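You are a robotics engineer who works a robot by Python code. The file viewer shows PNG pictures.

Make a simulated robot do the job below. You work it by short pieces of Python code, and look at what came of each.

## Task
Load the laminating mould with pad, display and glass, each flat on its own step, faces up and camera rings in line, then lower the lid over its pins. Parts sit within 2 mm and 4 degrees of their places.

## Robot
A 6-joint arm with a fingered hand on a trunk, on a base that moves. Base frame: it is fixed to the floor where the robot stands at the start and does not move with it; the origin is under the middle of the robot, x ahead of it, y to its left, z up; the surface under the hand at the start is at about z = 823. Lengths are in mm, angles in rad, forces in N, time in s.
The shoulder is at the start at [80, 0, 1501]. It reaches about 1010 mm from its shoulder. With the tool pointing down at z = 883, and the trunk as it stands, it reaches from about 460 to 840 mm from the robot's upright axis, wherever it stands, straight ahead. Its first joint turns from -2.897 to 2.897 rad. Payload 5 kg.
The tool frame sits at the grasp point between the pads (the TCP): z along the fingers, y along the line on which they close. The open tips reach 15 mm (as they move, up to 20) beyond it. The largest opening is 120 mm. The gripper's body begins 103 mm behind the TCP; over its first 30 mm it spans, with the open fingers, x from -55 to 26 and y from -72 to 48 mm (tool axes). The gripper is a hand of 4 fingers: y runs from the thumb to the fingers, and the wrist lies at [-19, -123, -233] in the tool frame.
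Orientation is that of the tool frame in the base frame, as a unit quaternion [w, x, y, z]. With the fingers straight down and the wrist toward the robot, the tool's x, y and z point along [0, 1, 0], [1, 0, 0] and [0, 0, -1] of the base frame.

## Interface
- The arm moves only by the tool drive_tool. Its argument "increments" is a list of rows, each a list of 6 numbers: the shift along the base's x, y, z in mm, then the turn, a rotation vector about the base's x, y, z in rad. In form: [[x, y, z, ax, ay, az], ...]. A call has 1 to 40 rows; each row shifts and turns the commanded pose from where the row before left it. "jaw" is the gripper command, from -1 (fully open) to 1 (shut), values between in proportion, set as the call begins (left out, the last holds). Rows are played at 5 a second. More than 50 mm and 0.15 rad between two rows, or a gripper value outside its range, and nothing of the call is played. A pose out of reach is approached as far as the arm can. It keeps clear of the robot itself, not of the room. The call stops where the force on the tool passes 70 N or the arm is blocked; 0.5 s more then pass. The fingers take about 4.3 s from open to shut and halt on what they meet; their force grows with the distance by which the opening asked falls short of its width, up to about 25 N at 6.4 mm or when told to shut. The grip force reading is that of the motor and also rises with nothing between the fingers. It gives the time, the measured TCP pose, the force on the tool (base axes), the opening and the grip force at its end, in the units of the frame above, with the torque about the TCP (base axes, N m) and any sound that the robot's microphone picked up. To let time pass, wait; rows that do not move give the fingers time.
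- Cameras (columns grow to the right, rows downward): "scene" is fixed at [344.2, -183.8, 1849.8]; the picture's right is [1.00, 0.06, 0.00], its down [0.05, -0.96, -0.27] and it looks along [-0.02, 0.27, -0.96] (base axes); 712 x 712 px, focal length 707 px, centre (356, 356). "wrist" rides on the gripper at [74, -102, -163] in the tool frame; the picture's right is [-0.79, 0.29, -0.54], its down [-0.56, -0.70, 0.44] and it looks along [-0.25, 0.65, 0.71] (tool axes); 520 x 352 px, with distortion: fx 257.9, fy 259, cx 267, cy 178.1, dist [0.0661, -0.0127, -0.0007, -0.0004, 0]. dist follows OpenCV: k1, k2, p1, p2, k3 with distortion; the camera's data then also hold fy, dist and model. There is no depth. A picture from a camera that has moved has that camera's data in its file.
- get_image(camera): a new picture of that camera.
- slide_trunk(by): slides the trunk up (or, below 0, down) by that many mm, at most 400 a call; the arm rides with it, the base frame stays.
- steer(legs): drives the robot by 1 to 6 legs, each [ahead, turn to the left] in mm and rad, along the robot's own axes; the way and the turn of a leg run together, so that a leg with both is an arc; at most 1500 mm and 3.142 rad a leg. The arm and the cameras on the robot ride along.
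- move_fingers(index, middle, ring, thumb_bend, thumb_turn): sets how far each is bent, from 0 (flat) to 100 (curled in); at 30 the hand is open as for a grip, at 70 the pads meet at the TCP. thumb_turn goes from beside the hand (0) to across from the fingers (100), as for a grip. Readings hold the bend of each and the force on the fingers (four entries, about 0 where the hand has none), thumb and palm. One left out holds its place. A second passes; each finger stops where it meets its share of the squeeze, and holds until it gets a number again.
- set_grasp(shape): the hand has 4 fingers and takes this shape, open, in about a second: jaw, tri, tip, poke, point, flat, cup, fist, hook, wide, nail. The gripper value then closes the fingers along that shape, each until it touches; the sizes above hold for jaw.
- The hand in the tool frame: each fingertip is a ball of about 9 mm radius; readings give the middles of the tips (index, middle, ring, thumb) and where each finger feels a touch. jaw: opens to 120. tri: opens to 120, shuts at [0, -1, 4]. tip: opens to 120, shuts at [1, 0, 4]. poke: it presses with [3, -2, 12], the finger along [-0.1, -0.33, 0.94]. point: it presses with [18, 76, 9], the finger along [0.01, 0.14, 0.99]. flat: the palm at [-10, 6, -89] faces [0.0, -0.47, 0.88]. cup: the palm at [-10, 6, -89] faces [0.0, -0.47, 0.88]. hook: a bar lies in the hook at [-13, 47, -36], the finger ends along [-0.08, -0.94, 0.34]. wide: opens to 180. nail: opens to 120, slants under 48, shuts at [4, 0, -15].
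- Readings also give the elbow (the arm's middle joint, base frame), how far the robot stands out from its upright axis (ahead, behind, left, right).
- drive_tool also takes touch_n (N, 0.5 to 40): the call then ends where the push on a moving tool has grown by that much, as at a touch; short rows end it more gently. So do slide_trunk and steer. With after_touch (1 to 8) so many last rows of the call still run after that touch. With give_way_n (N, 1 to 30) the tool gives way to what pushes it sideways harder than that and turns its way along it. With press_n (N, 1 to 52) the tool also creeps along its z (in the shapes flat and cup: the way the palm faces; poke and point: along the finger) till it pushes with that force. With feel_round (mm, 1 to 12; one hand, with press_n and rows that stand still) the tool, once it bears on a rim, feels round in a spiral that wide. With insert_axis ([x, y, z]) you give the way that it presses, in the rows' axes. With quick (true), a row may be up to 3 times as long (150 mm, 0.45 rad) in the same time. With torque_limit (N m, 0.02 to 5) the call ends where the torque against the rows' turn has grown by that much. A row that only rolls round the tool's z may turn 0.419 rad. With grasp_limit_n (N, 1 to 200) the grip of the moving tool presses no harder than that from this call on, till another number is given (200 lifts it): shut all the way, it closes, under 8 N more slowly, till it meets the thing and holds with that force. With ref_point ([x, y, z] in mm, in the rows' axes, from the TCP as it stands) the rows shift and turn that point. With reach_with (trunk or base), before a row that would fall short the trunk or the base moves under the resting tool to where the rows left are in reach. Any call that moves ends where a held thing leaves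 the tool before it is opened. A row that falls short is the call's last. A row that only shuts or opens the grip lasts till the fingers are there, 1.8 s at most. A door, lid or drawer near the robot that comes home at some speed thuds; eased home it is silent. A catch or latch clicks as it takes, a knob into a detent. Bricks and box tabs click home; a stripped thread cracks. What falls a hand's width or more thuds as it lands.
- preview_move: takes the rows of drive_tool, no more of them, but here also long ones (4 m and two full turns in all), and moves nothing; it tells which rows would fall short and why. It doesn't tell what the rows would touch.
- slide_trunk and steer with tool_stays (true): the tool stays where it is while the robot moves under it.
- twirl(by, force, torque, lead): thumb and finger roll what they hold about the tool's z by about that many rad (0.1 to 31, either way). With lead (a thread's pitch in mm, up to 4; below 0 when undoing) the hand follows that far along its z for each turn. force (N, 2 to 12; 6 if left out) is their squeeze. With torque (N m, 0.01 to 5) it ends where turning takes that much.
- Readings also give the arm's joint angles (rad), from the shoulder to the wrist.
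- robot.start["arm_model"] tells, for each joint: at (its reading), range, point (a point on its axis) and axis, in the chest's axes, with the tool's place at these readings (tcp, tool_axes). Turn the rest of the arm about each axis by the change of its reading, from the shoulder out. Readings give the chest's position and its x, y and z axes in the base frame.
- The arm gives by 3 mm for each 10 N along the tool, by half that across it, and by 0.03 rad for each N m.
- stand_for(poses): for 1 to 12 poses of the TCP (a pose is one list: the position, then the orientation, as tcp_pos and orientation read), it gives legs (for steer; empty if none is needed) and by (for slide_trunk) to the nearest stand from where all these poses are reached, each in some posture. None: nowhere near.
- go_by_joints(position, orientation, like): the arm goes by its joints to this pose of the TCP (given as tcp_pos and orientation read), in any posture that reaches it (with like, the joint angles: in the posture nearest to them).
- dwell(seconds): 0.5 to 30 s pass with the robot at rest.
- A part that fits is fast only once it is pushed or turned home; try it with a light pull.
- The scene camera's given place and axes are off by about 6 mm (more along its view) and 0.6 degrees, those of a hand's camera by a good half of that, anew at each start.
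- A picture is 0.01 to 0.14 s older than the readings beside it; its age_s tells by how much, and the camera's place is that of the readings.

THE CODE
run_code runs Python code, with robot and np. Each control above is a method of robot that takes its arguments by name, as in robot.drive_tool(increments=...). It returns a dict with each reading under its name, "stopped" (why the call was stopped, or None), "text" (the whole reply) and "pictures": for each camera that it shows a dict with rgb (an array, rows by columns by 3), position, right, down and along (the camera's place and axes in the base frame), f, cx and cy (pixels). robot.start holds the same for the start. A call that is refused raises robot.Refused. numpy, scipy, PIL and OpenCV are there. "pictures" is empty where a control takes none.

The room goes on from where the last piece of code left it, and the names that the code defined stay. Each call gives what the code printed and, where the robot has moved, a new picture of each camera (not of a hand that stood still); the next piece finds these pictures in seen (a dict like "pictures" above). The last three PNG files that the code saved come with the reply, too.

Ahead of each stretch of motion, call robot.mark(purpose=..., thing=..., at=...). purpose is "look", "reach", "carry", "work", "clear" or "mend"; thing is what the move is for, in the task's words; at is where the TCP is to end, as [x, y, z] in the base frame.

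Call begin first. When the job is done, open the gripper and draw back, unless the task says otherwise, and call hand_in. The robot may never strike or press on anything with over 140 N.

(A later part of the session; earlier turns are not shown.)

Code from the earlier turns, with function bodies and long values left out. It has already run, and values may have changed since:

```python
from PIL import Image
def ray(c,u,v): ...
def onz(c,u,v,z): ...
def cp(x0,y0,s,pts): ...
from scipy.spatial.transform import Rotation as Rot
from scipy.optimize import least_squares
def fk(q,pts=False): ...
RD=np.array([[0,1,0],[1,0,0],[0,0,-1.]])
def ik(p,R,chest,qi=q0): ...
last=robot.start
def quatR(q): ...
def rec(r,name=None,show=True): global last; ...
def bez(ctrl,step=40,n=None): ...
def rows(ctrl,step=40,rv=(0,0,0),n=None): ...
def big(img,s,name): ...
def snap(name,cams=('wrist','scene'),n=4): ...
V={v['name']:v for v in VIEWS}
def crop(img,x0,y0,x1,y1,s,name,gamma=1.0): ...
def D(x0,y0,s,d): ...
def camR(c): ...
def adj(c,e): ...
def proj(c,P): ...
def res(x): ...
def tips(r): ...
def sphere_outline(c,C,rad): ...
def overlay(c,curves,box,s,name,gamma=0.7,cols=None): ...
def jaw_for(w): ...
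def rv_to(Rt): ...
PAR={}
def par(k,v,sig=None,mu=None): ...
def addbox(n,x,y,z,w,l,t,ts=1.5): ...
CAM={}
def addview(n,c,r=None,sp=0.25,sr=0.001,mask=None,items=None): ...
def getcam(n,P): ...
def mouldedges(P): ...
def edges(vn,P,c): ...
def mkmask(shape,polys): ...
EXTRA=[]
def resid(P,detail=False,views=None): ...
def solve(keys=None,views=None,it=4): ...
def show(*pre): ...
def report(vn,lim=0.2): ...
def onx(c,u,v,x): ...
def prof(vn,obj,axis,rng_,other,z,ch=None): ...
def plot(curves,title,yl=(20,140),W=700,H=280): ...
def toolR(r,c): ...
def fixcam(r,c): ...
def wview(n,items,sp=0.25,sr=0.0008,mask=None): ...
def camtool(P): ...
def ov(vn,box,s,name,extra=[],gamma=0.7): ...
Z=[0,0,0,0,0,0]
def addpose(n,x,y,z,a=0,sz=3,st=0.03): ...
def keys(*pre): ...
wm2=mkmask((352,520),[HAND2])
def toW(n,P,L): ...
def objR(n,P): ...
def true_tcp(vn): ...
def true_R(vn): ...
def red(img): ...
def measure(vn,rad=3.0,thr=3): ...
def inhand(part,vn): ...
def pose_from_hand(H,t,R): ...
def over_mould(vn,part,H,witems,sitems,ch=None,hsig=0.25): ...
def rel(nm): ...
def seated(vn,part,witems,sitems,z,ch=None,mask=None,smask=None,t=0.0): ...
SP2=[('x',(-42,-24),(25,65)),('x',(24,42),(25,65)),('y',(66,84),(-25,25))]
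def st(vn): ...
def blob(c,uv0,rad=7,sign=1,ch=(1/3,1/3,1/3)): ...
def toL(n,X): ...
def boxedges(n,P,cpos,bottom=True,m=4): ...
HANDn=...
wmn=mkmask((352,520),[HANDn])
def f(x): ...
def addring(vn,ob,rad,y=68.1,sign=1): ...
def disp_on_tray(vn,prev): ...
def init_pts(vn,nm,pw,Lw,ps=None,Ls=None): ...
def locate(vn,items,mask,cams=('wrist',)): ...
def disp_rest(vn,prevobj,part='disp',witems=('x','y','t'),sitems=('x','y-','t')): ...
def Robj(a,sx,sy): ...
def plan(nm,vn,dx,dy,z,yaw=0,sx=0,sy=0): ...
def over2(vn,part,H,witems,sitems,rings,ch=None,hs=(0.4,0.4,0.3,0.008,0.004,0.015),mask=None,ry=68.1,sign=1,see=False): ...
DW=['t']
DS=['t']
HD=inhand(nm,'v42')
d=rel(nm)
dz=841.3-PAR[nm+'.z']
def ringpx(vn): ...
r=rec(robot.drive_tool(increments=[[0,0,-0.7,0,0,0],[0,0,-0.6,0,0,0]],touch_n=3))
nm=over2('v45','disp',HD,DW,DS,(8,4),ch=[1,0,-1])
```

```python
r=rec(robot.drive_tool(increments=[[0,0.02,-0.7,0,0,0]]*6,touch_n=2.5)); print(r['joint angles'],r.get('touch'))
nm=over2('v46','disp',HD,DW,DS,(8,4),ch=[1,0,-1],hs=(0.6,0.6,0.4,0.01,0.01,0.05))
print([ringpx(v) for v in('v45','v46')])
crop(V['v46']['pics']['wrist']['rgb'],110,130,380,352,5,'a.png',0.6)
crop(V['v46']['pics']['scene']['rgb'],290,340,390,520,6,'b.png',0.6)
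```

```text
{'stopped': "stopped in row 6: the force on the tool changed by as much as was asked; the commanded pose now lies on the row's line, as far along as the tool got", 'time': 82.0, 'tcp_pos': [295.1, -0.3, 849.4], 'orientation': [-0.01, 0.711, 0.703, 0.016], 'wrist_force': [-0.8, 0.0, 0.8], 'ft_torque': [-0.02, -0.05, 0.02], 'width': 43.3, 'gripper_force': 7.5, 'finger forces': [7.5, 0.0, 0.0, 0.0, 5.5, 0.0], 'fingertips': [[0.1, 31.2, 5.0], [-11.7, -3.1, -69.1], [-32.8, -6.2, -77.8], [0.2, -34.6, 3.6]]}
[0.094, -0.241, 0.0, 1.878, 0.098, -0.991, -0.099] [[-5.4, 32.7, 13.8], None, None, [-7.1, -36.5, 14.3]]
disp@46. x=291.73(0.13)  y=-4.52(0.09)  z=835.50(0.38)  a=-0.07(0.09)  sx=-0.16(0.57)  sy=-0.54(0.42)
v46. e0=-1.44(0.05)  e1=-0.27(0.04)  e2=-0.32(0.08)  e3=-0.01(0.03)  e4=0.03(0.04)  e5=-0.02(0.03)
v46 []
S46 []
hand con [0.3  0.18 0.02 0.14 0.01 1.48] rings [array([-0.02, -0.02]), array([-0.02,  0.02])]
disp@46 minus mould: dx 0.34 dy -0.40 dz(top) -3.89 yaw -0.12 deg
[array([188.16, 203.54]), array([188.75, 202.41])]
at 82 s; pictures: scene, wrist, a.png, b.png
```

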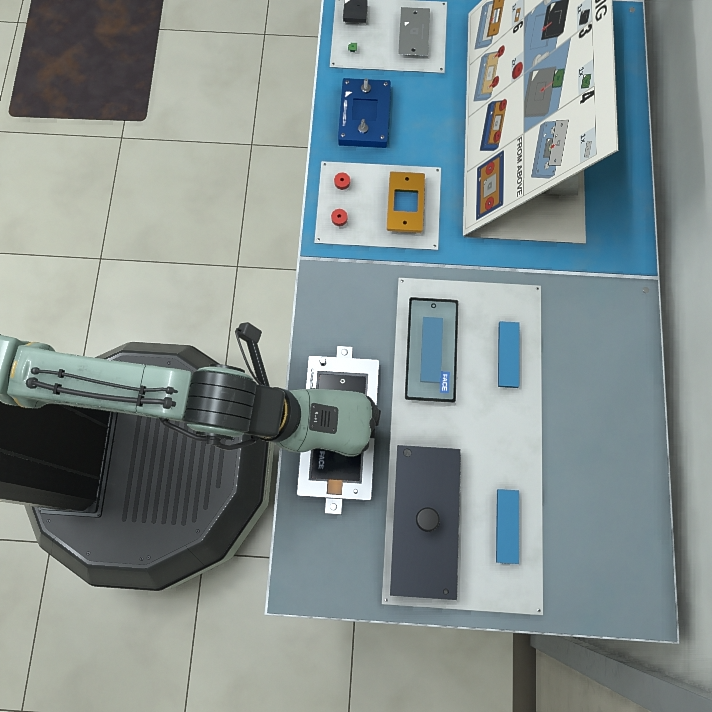

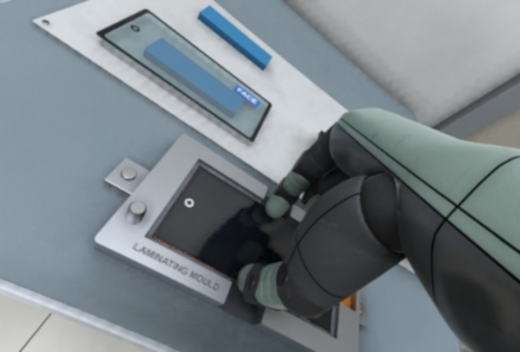

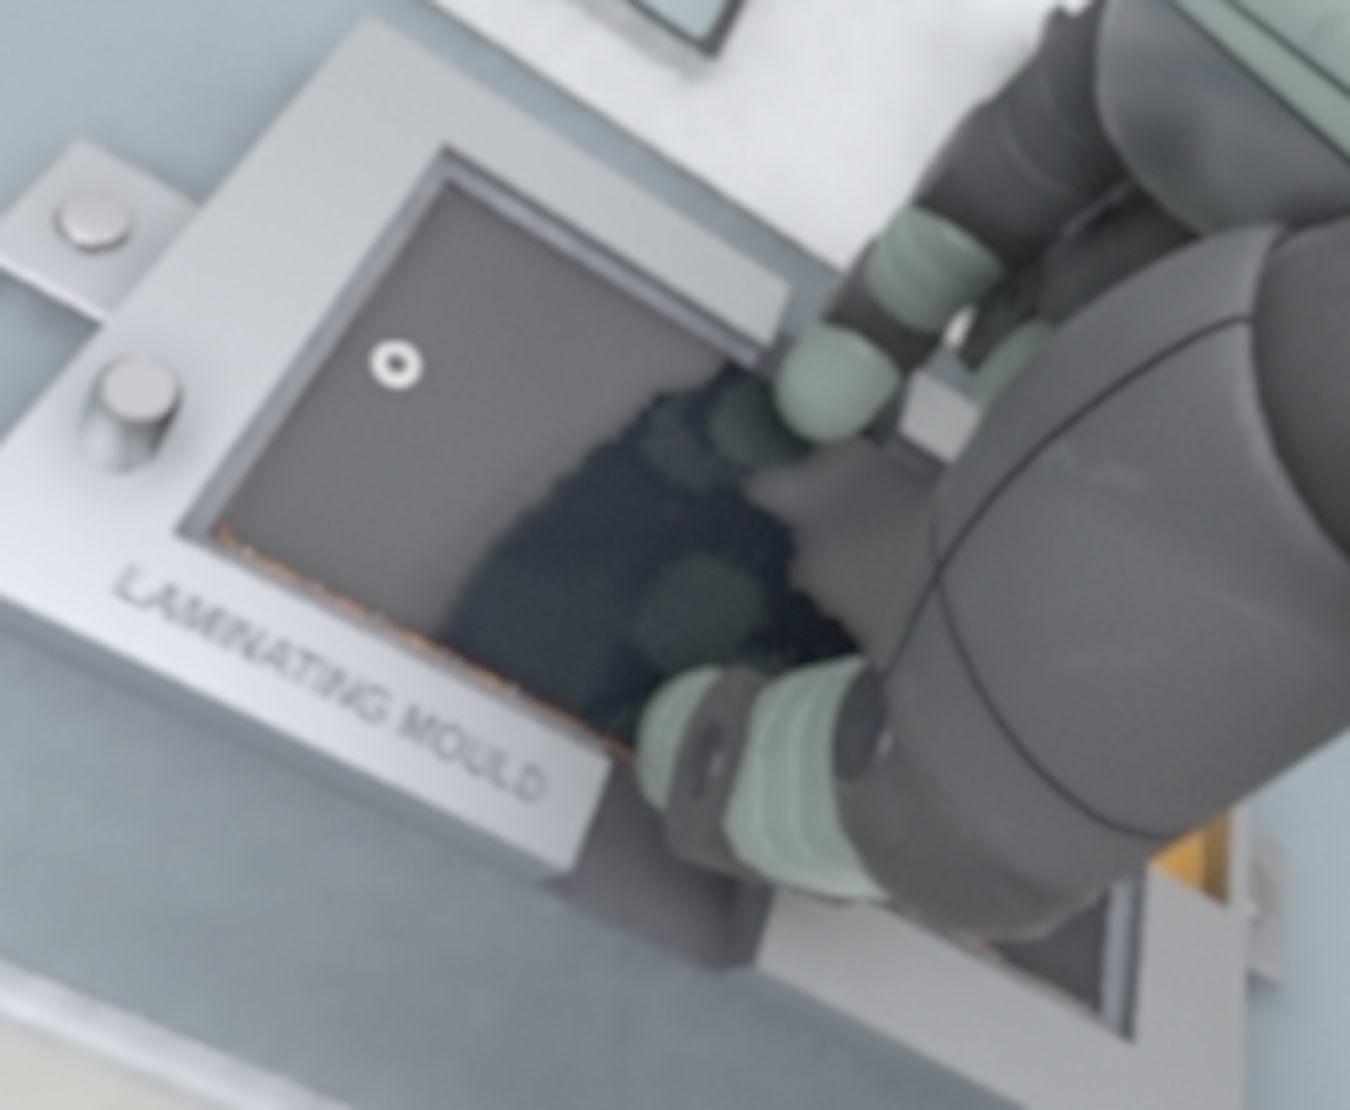

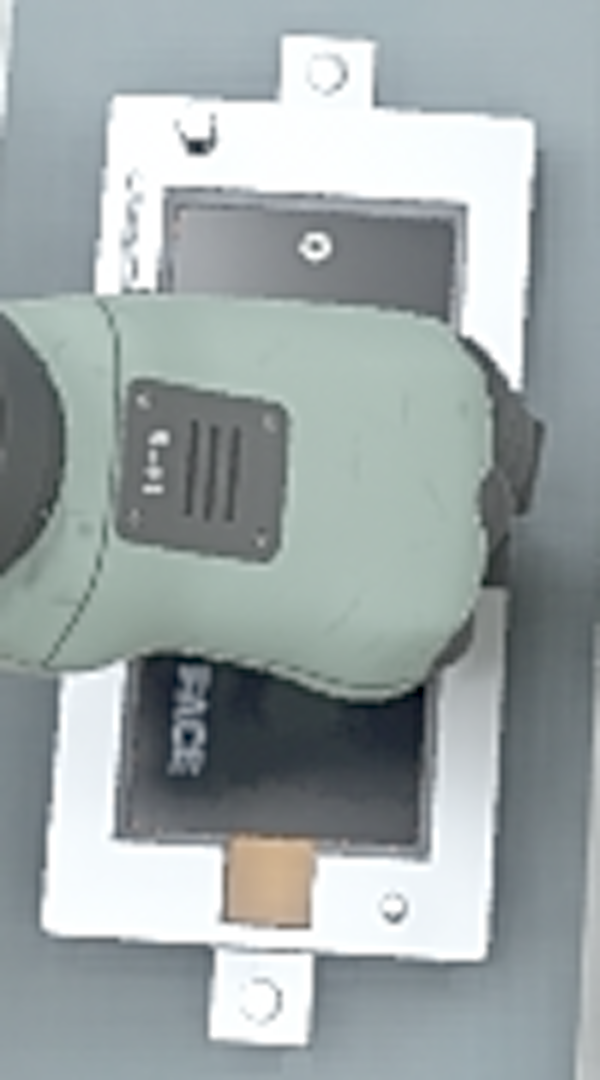

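```python
robot.mark(purpose='clear',thing='display',at=last['tcp_pos'])
r=rec(robot.drive_tool(increments=[Z],jaw=jaw_for(63))); print(r['bend'],r.get('touch'))
H46=inhand('disp@46','v46')
nm=over2('v47','disp',H46,['tx'],['tx'],(8,4),ch=[1,0,-1],hs=(2,2,2,0.02,0.02,0.05),mask=mkmask((352,520),[HANDn,[[226,272],[218,310],[270,335],[300,300]]]))
crop(V['v47']['pics']['wrist']['rgb'],110,130,380,352,5,'a.png',0.6)
z=PAR['mould.z']
Image.fromarray(np.vstack([plot([prof('v47','mould',a,rg,ot,z,ch) for ch in range(3)]+[prof('v20','mould',a,rg,ot,z,1)],'v47'+a+str(ot),yl=(20,200),W=1000,H=230) for a,rg,ot in SP2+[('x',(-42,-24),(-70,-52)),('y',(-84,-66),(-32,-24))]])).save('c.png')
```

```text
{'stopped': None, 'time': 83.0, 'tcp_pos': [295.0, -0.4, 849.3], 'orientation': [-0.011, 0.711, 0.703, 0.015], 'wrist_force': [-0.1, -0.8, 0.2], 'ft_torque': [0.02, 0.0, 0.01], 'width': 62.6, 'gripper_force': 0.1, 'finger forces': [0.1, 0.0, 0.1, 0.0, 0.0, 0.1], 'fingertips': [[1.0, 40.2, 4.8], [-11.2, -5.2, -54.8], [-33.3, -8.5, -65.7], [-0.1, -42.5, 4.2]]}
[48.0, 93.0, 95.0, 50.0, 100.0] None
disp@47. x=291.74(0.14)  y=-4.47(0.10)  z=835.03(1.44)  a=-0.07(0.10)  sx=-0.15(1.13)  sy=-0.09(1.24)
v47. e0=-1.39(0.05)  e1=-0.27(0.04)  e2=-0.39(0.08)  e3=-0.00(0.04)  e4=0.01(0.04)  e5=-0.00(0.03)
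v47 []
S47 []
hand con [ 0.07  0.15 -0.3  -0.    0.08  0.45] rings [array([0.02, 0.02]), array([ 0.02, -0.05])]
disp@47 minus mould: dx 0.35 dy -0.35 dz(top) -4.36 yaw -0.12 deg
at 83 s; pictures: scene, wrist, a.png, c.png
```

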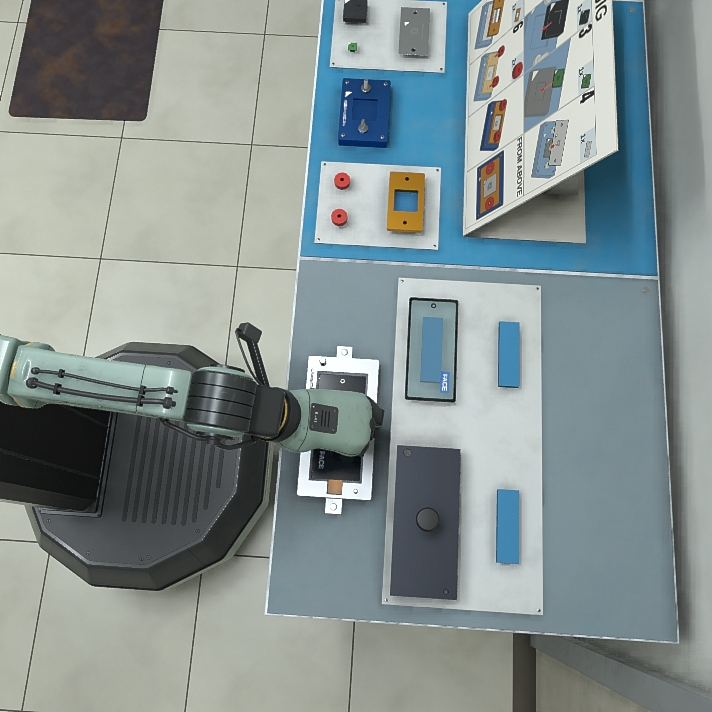

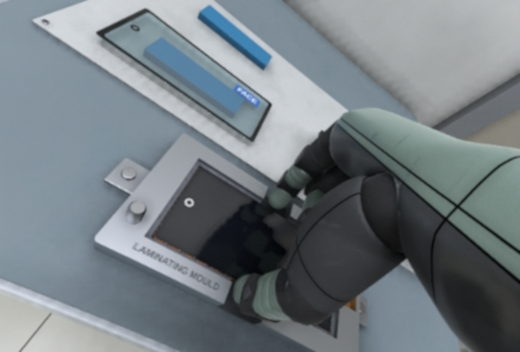

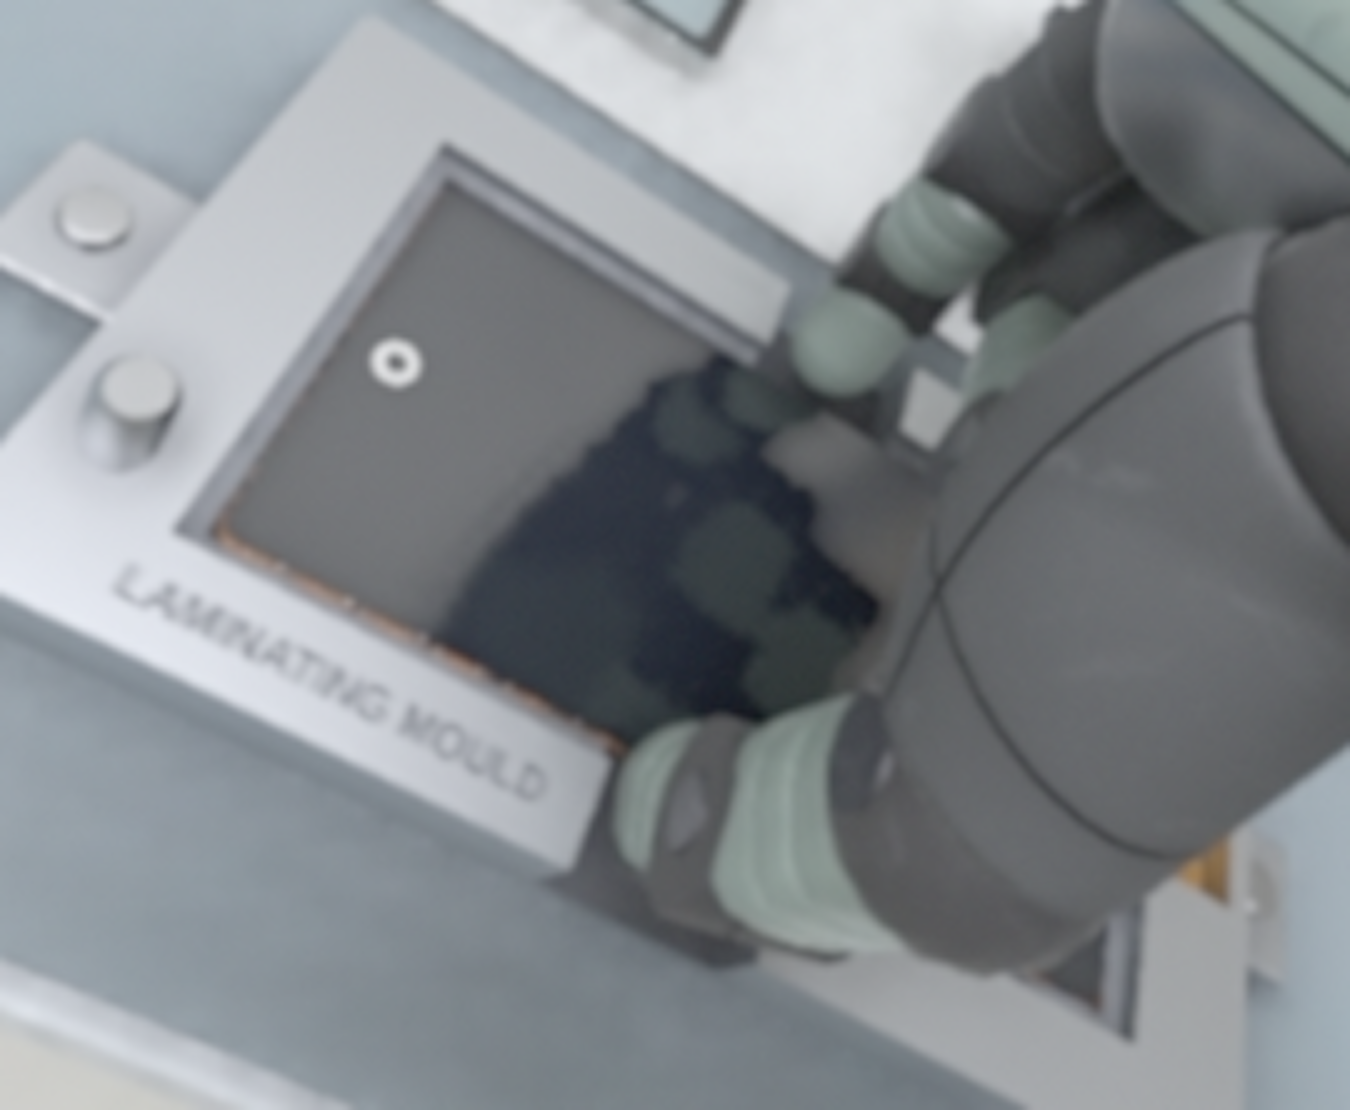

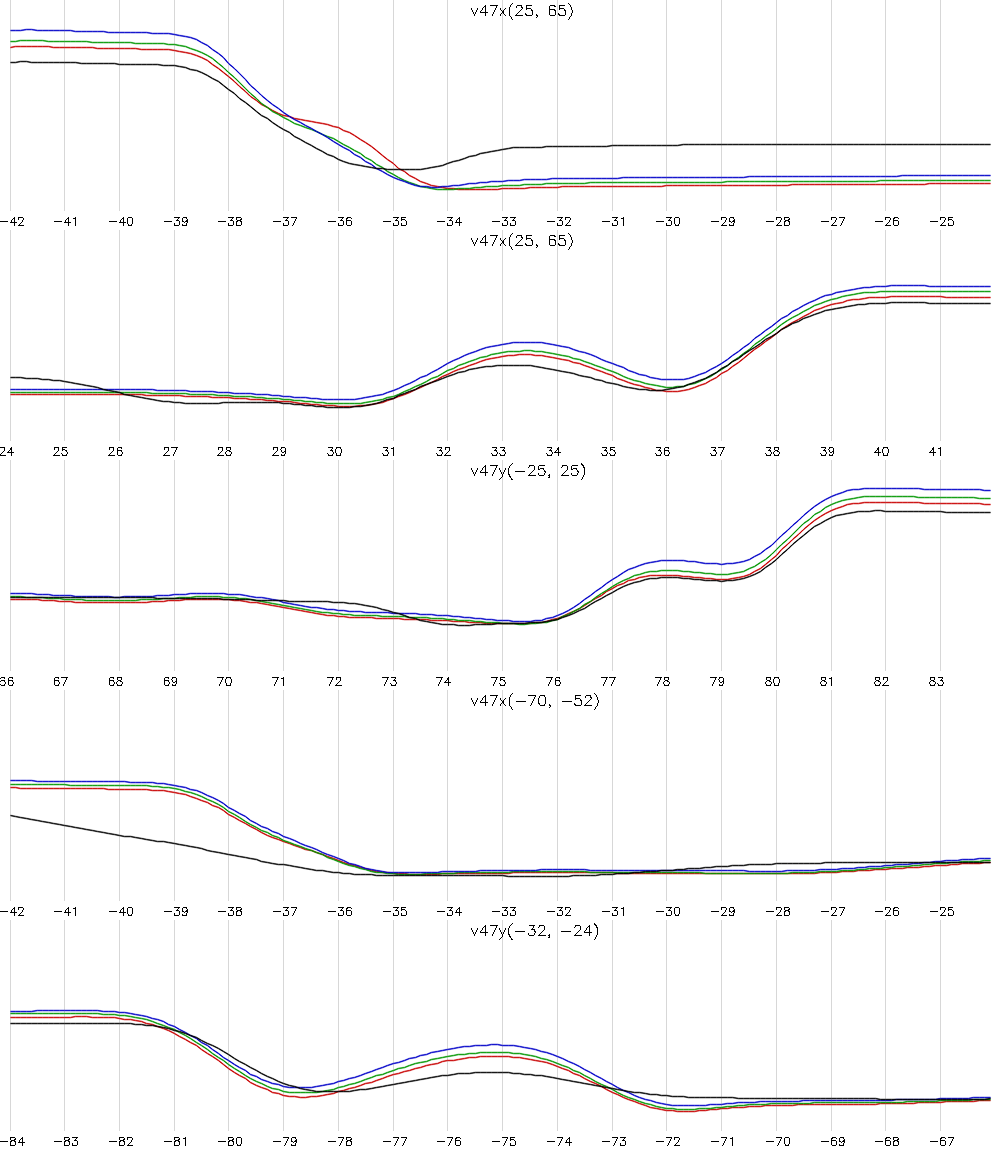

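```python
obs=[]
for vn,rad in[('S0',3.5),('v2',6),('v13',6),('v20',6),('v42',6),('v47',6)]:
    c=getcam(vn,PAR); uv=blob(CAM[vn]['c'],proj(c,np.array([421.5,189.2,836])),rad,-1); obs.append((c,uv))
s=least_squares(lambda X:np.concatenate([proj(c,X)-uv for c,uv in obs]),[421.5,189,836]); print(s.x,s.fun.round(2))
GR=s.x; par('glass.z',GR[2],0.3); EXTRA[:]=[]
solve(keys('glass.x','glass.y','glass.a','glass.w','glass.l'),['S0']); show('glass.'); print(toL('glass',GR))
z=PAR['glass.z']
Image.fromarray(np.vstack([plot([prof(vn,'glass',a,rg,ot,z,ch) for ch in range(3)],vn+a,yl=(0,230),W=1000,H=200) for vn,a,rg,ot in[('v21','x',(28,44),(40,70)),('v21','y',(70,86),(10,30)),('v47','x',(-48,-30),(-60,60)),('v47','x',(26,44),(-30,60)),('S0','x',(-44,-28),(-60,60)),('S0','x',(28,44),(-30,60))]])).save('c.png')
Rt=Rot.from_rotvec(np.radians([0,-0.55,np.degrees(PAR['glass.a'])])).as_matrix()@RD
p=true_tcp('v47'); t=toW('glass',PAR,[1.0,5.5,856]); rv=Rot.from_matrix(Rt@true_R('v47').T).as_rotvec()
ctrl=[p,p+[0,0,35],p+[0,0,35],t+[0,0,30],t+[0,0,28],t]
robot.mark(purpose='reach',thing='glass',at=[float(t[0]),float(t[1]),849])
r=rec(robot.drive_tool(increments=rows(ctrl,40,rv=rv),jaw=jaw_for(60)))
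wview_items=['glass:x+','glass:y+','tray:x+','tray:y+','tray:x-']
snap('v48')
tp=locate('v48',wview_items,wm2); print(toL('glass',tp[[0,3]]),toL('glass',true_tcp('v48')))
ov('v48',(0,50,380,352),3.5,'a.png')
crop(V['v48']['pics']['scene']['rgb'],290,340,390,520,6,'b.png',0.6)
```

```text
[421.22 189.34 836.71] [ 0.01 -0.01 -0.02  0.09  0.12  0.09 -0.02  0.1  -0.06 -0.14 -0.04 -0.12]
glass. x=421.45(0.11)  y=120.99(0.13)  z=836.71(0.68)  a=0.03(0.13)  w=74.34(0.22)  l=159.34(0.25)  t=1.00(1.50)
[-0.2  68.34  0.  ]
{'stopped': None, 'time': 85.2, 'tcp_pos': [423.2, 126.8, 855.3], 'orientation': [0.001, 0.706, 0.708, 0.006], 'wrist_force': [0.4, -0.2, -0.4], 'ft_torque': [0.0, 0.01, -0.02], 'width': 59.2, 'gripper_force': 0.1, 'finger forces': [0.1, 0.0, 0.0, 0.1, 0.0, 0.1], 'fingertips': [[-0.2, 38.7, 4.7], [-10.6, -4.2, -55.5], [-33.5, -8.0, -66.1], [0.4, -39.8, 3.9]]}
v48 [('glass:x+', 38, 0.23, 0.11), ('tray:x+', 59, -0.25, 0.19)]
v48 true tcp [423.78 126.6  855.08] rot deg [ 0.44 -0.52  0.22]
[[ 41.08   5.58  14.02]
 [-37.43   5.9   14.11]] [ 2.34  5.61 18.37]
at 85 s; pictures: scene, wrist, c.png, a.png, b.png
```

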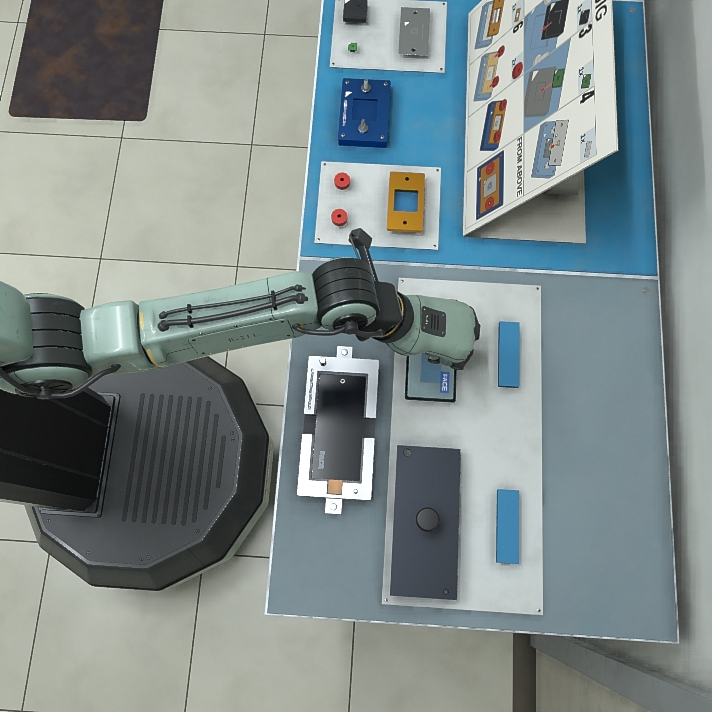

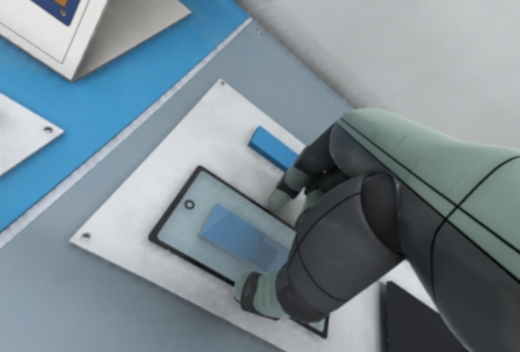

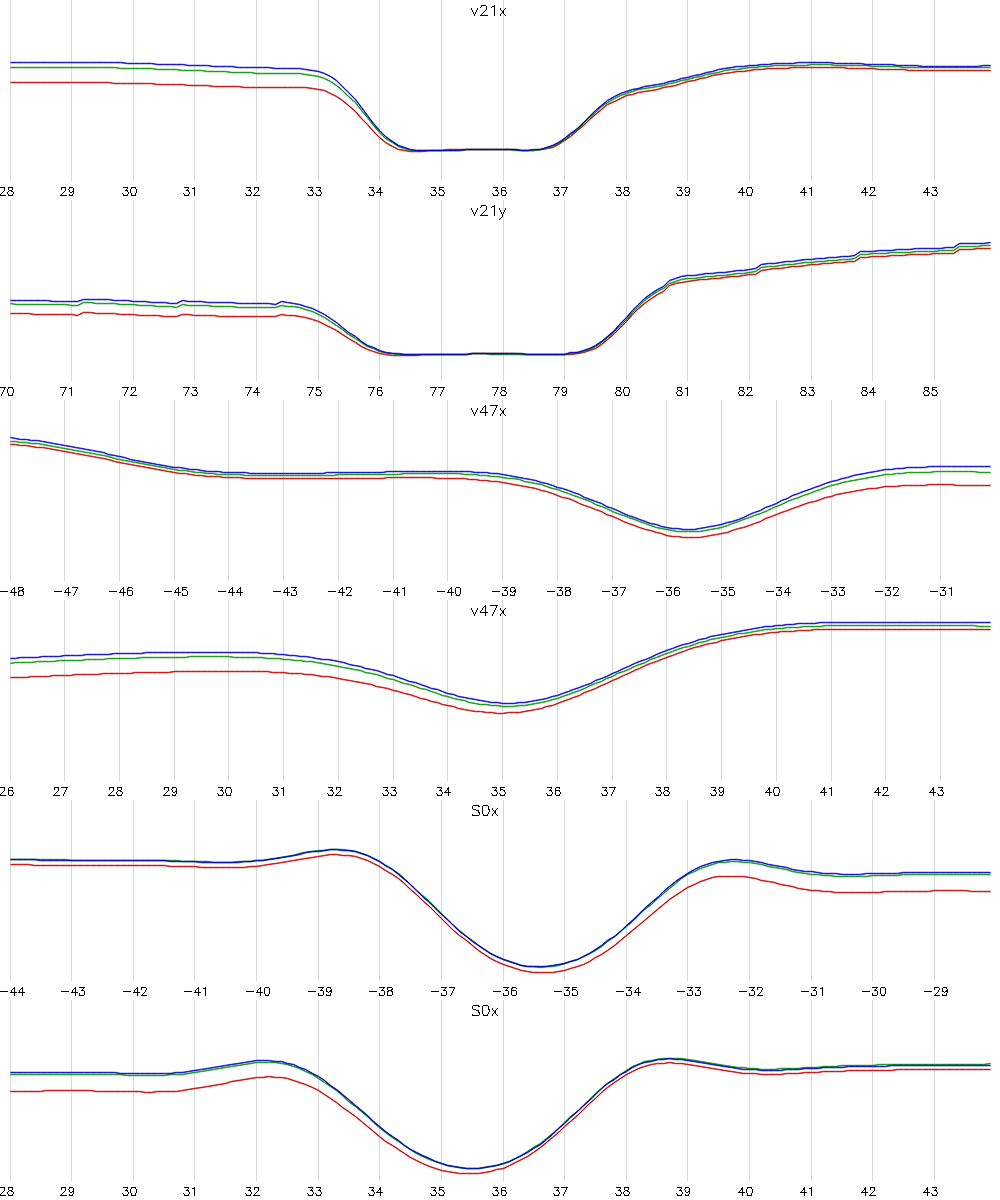

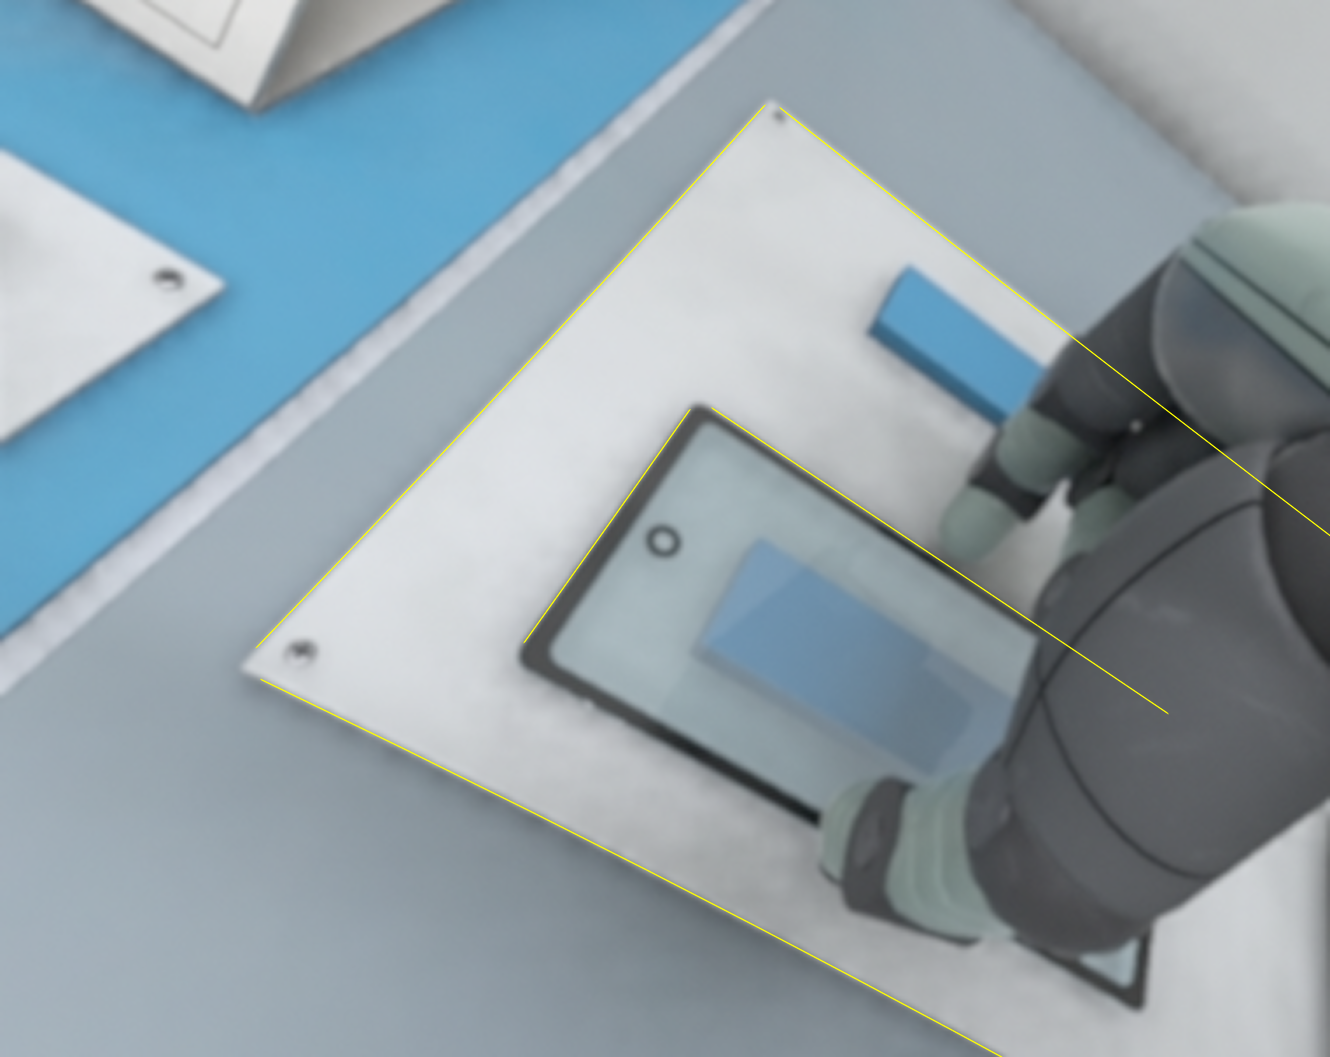

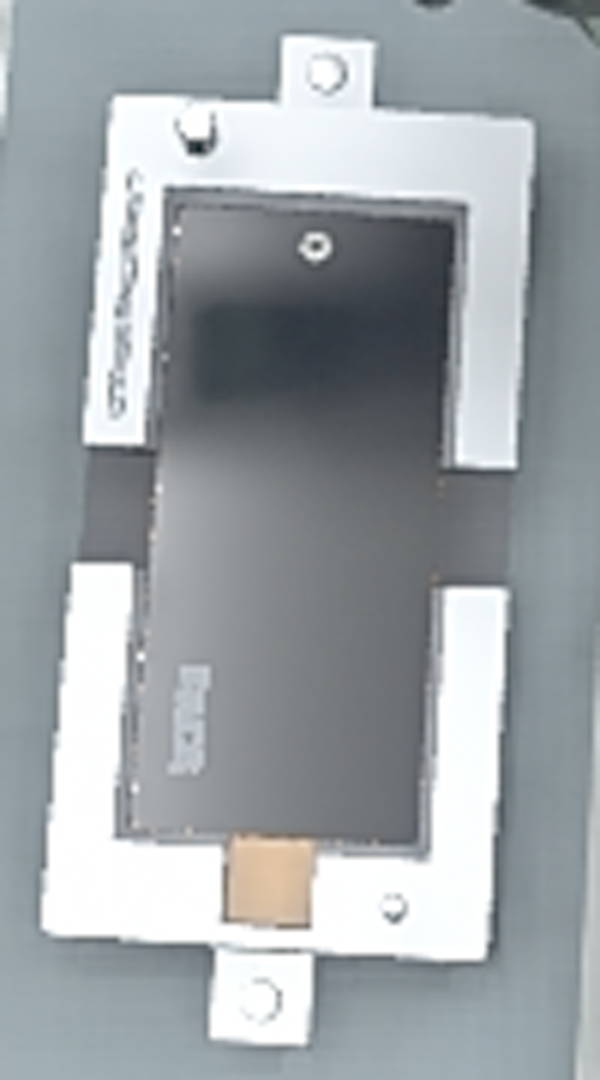

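```python
Rw=[[-0.4,0,-1.3,0,0,0],[-0.1,0,-1.5,0,0,0],[0,0,-1.0,0,0,0]]+[[0,0,-0.7,0,0,0]]*6
r=rec(robot.drive_tool(increments=Rw,touch_n=2.5)); print(r['bend'],r.get('touch'))
smg=mkmask((712,712),[[[300,250],[400,285],[440,292],[484,298],[484,376],[440,375],[430,362],[300,362]]])
def glass_fit(vn,prev=None,prevobj=None,ry=68.25):
    pc=snap(vn); nm='glass@'+vn[1:]; sn='S'+vn[1:]
    wview(vn,[nm+':x',nm+':y','tray:x','tray:y+'],sp=0.8,mask=wmn); CAM[vn]['held']=nm
    if prevobj: addpose(nm,*[PAR[prevobj+'.'+k] for k in'xyz'],a=PAR[prevobj+'.a'],st=0.1)
    else:
        H=inhand('glass@'+prev[1:],prev); p,a,sx,sy=pose_from_hand(H,true_tcp(vn),true_R(vn)); addpose(nm,*p,a=a,st=0.1); PAR[nm+'.sx']=sx; PAR[nm+'.sy']=sy+DSY
    addview(sn,pc['scene'],mask=smg,items=[nm+':x',nm+':y-'])
    EXTRA[:]=[]
    for rad in(3,2,1.5,1.2):
        measure(vn,rad); measure(sn,min(rad,1.2)); solve(keys(nm,vn+'.'),[vn,sn])
        EXTRA[:]=[]; fn=addring(vn,nm,7,ry,-1)
    show(nm+'.',vn+'.'); report(vn); report(sn); st(vn); print(inhand(nm,vn)[0],fn(PAR)*0.15)
    ov(vn,(120,130,370,352),4,'a.png')
DSY=0
glass_fit('v49',prevobj='glass')
```

```text
{'stopped': None, 'time': 87.5, 'tcp_pos': [422.0, 127.6, 848.4], 'orientation': [0.0, 0.706, 0.708, 0.007], 'wrist_force': [0.4, 0.0, 2.4], 'ft_torque': [0.02, 0.02, -0.04], 'width': 59.0, 'gripper_force': 0.1, 'finger forces': [0.7, 0.0, 0.0, 0.0, 1.4, 0.0], 'fingertips': [[-0.2, 38.7, 4.7], [-10.6, -4.2, -55.5], [-33.5, -8.0, -66.1], [0.4, -39.8, 3.9]]}
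[49.0, 93.0, 95.0, 50.0, 100.0] [[-0.5, 37.0, 12.9], None, None, [-0.6, -37.2, 12.4]]
glass@49. x=421.62(0.18)  y=121.30(0.10)  z=835.54(0.35)  a=0.03(0.16)  sx=-0.03(0.35)  sy=0.09(0.34)
v49. e0=0.08(0.09)  e1=-0.49(0.09)  e2=-0.13(0.24)  e3=-0.00(0.04)  e4=0.02(0.04)  e5=-0.03(0.03)
v49 []
S49 []
v49 true tcp [422.08 127.11 848.27] rot deg [ 0.51 -0.63  0.2 ]
[-5.92 -0.62 12.66] [ 0.03 -0.2 ]
at 87 s; pictures: scene, wrist, a.png
```

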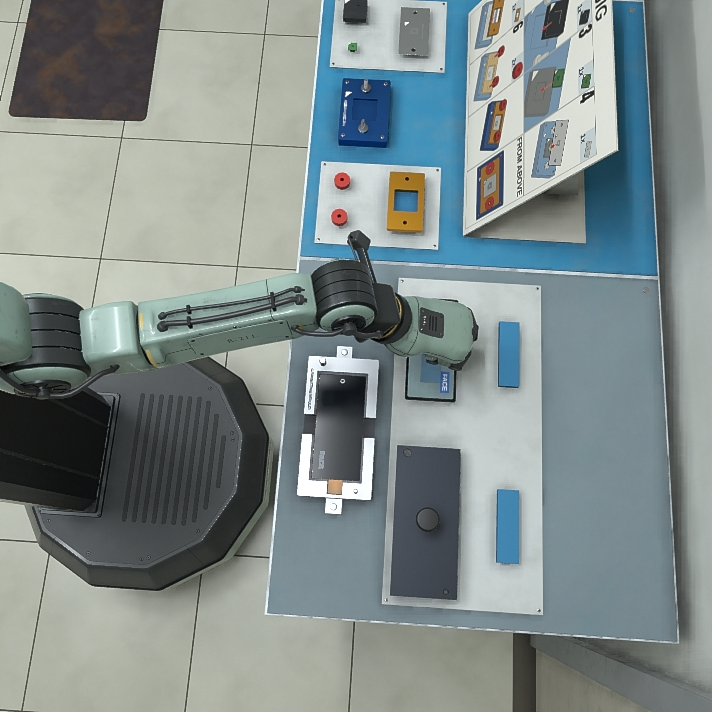

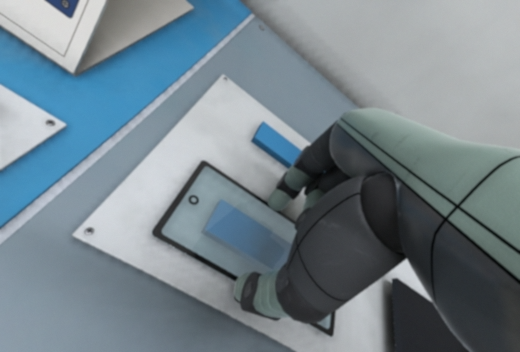

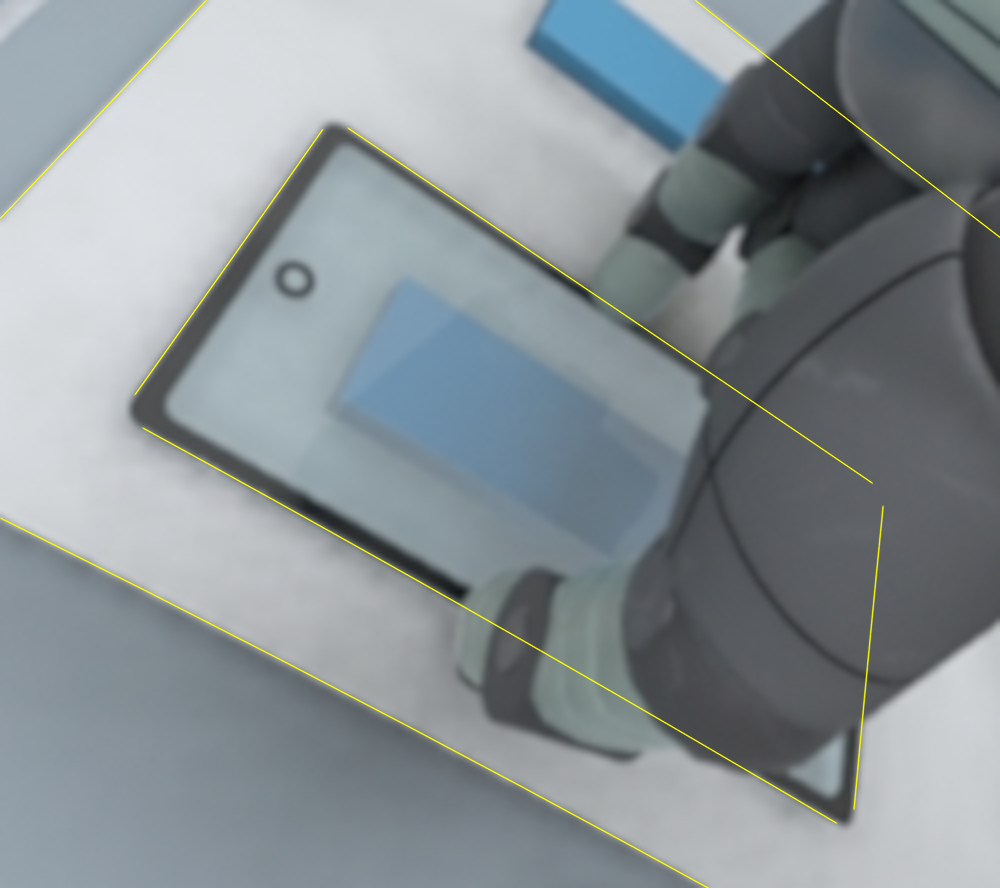

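```python
r=rec(robot.drive_tool(increments=[Z,Z,Z,Z,Z],jaw=jaw_for(43),grasp_limit_n=7)); print(r['bend'],r.get('touch'),r.get('mean force'))
glass_fit('v50',prevobj='glass@49')
ff=r['finger forces']
if ff[0]>4.5 and ff[4]>4.5 and 48<r['width']<53:
    robot.mark(purpose='carry',thing='glass',at=[292.5,1.5,851])
    r=rec(robot.drive_tool(increments=[[0,0,1,0,0,0],[0,0,1.5,0,0,0],[0,0,2.5,0,0,0],[0,0,3.5,0,0,0],[0,0,3.5,0,0,0]])); print(r['bend'],r.get('touch'))
    DSY=np.radians(-3.5); glass_fit('v51',prev='v50'); DSY=0
```

```text
{'stopped': None, 'time': 89.5, 'tcp_pos': [422.3, 127.5, 848.8], 'orientation': [0.001, 0.706, 0.708, 0.007], 'wrist_force': [1.3, 0.4, 3.0], 'ft_torque': [0.01, 0.02, -0.04], 'width': 50.0, 'gripper_force': 6.7, 'finger forces': [7.3, 0.0, 0.1, 0.1, 8.5, 0.0], 'fingertips': [[0.1, 32.7, 5.0], [-10.7, -2.9, -68.5], [-33.2, -7.2, -75.9], [-0.1, -37.1, 4.5]]}
[53.0, 100.0, 100.0, 53.0, 100.0] [[-5.5, 34.9, 14.7], None, None, [-3.7, -38.9, 13.1]] [0.44, -0.15, 2.88]
glass@50. x=422.98(0.24)  y=121.72(0.10)  z=833.30(0.41)  a=0.39(0.20)  sx=-0.00(0.40)  sy=-1.34(0.41)
v50. e0=0.14(0.09)  e1=-0.54(0.09)  e2=-0.14(0.24)  e3=-0.01(0.04)  e4=0.02(0.04)  e5=-0.03(0.03)
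v50 []
S50 []
v50 true tcp [422.44 126.96 848.66] rot deg [ 0.48 -0.7   0.18]
[-5.38  0.33 15.32] [-0.14 -0.3 ]
{'stopped': None, 'time': 90.8, 'tcp_pos': [422.1, 126.9, 859.2], 'orientation': [0.001, 0.706, 0.708, 0.007], 'wrist_force': [0.1, 0.0, -0.2], 'ft_torque': [-0.03, 0.01, 0.01], 'width': 49.1, 'gripper_force': 6.6, 'finger forces': [6.0, 0.1, 0.1, 0.0, 7.4, 0.1], 'fingertips': [[1.2, 32.7, 4.3], [-10.7, -2.7, -68.6], [-32.8, -6.1, -78.3], [0.9, -35.5, 3.1]]}
[53.0, 100.0, 100.0, 53.0, 100.0] [[-5.7, 34.9, 14.4], None, None, [-4.8, -38.5, 12.6]]
glass@51. x=421.30(0.25)  y=120.48(0.11)  z=834.05(0.56)  a=0.28(0.23)  sx=-14.18(0.31)  sy=-3.56(0.37)
v51. e0=-0.01(0.09)  e1=0.03(0.10)  e2=0.12(0.25)  e3=0.01(0.04)  e4=0.00(0.04)  e5=-0.01(0.04)
v51 [('glass@51:x+', 9, 0.34, 0.37), ('glass@51:x-', 37, 0.05, 0.66)]
S51 [('glass@51:x+', 6, -0.62, 0.45), ('glass@51:x-', 22, 0.28, 0.18), ('glass@51:y-', 13, -0.17, 0.54)]
v51 true tcp [422.09 126.93 859.32] rot deg [ 0.51 -0.68  0.19]
[-6.67 -1.11 25.19] [-0.08  0.18]
at 91 s; pictures: scene, wrist, a.png
```

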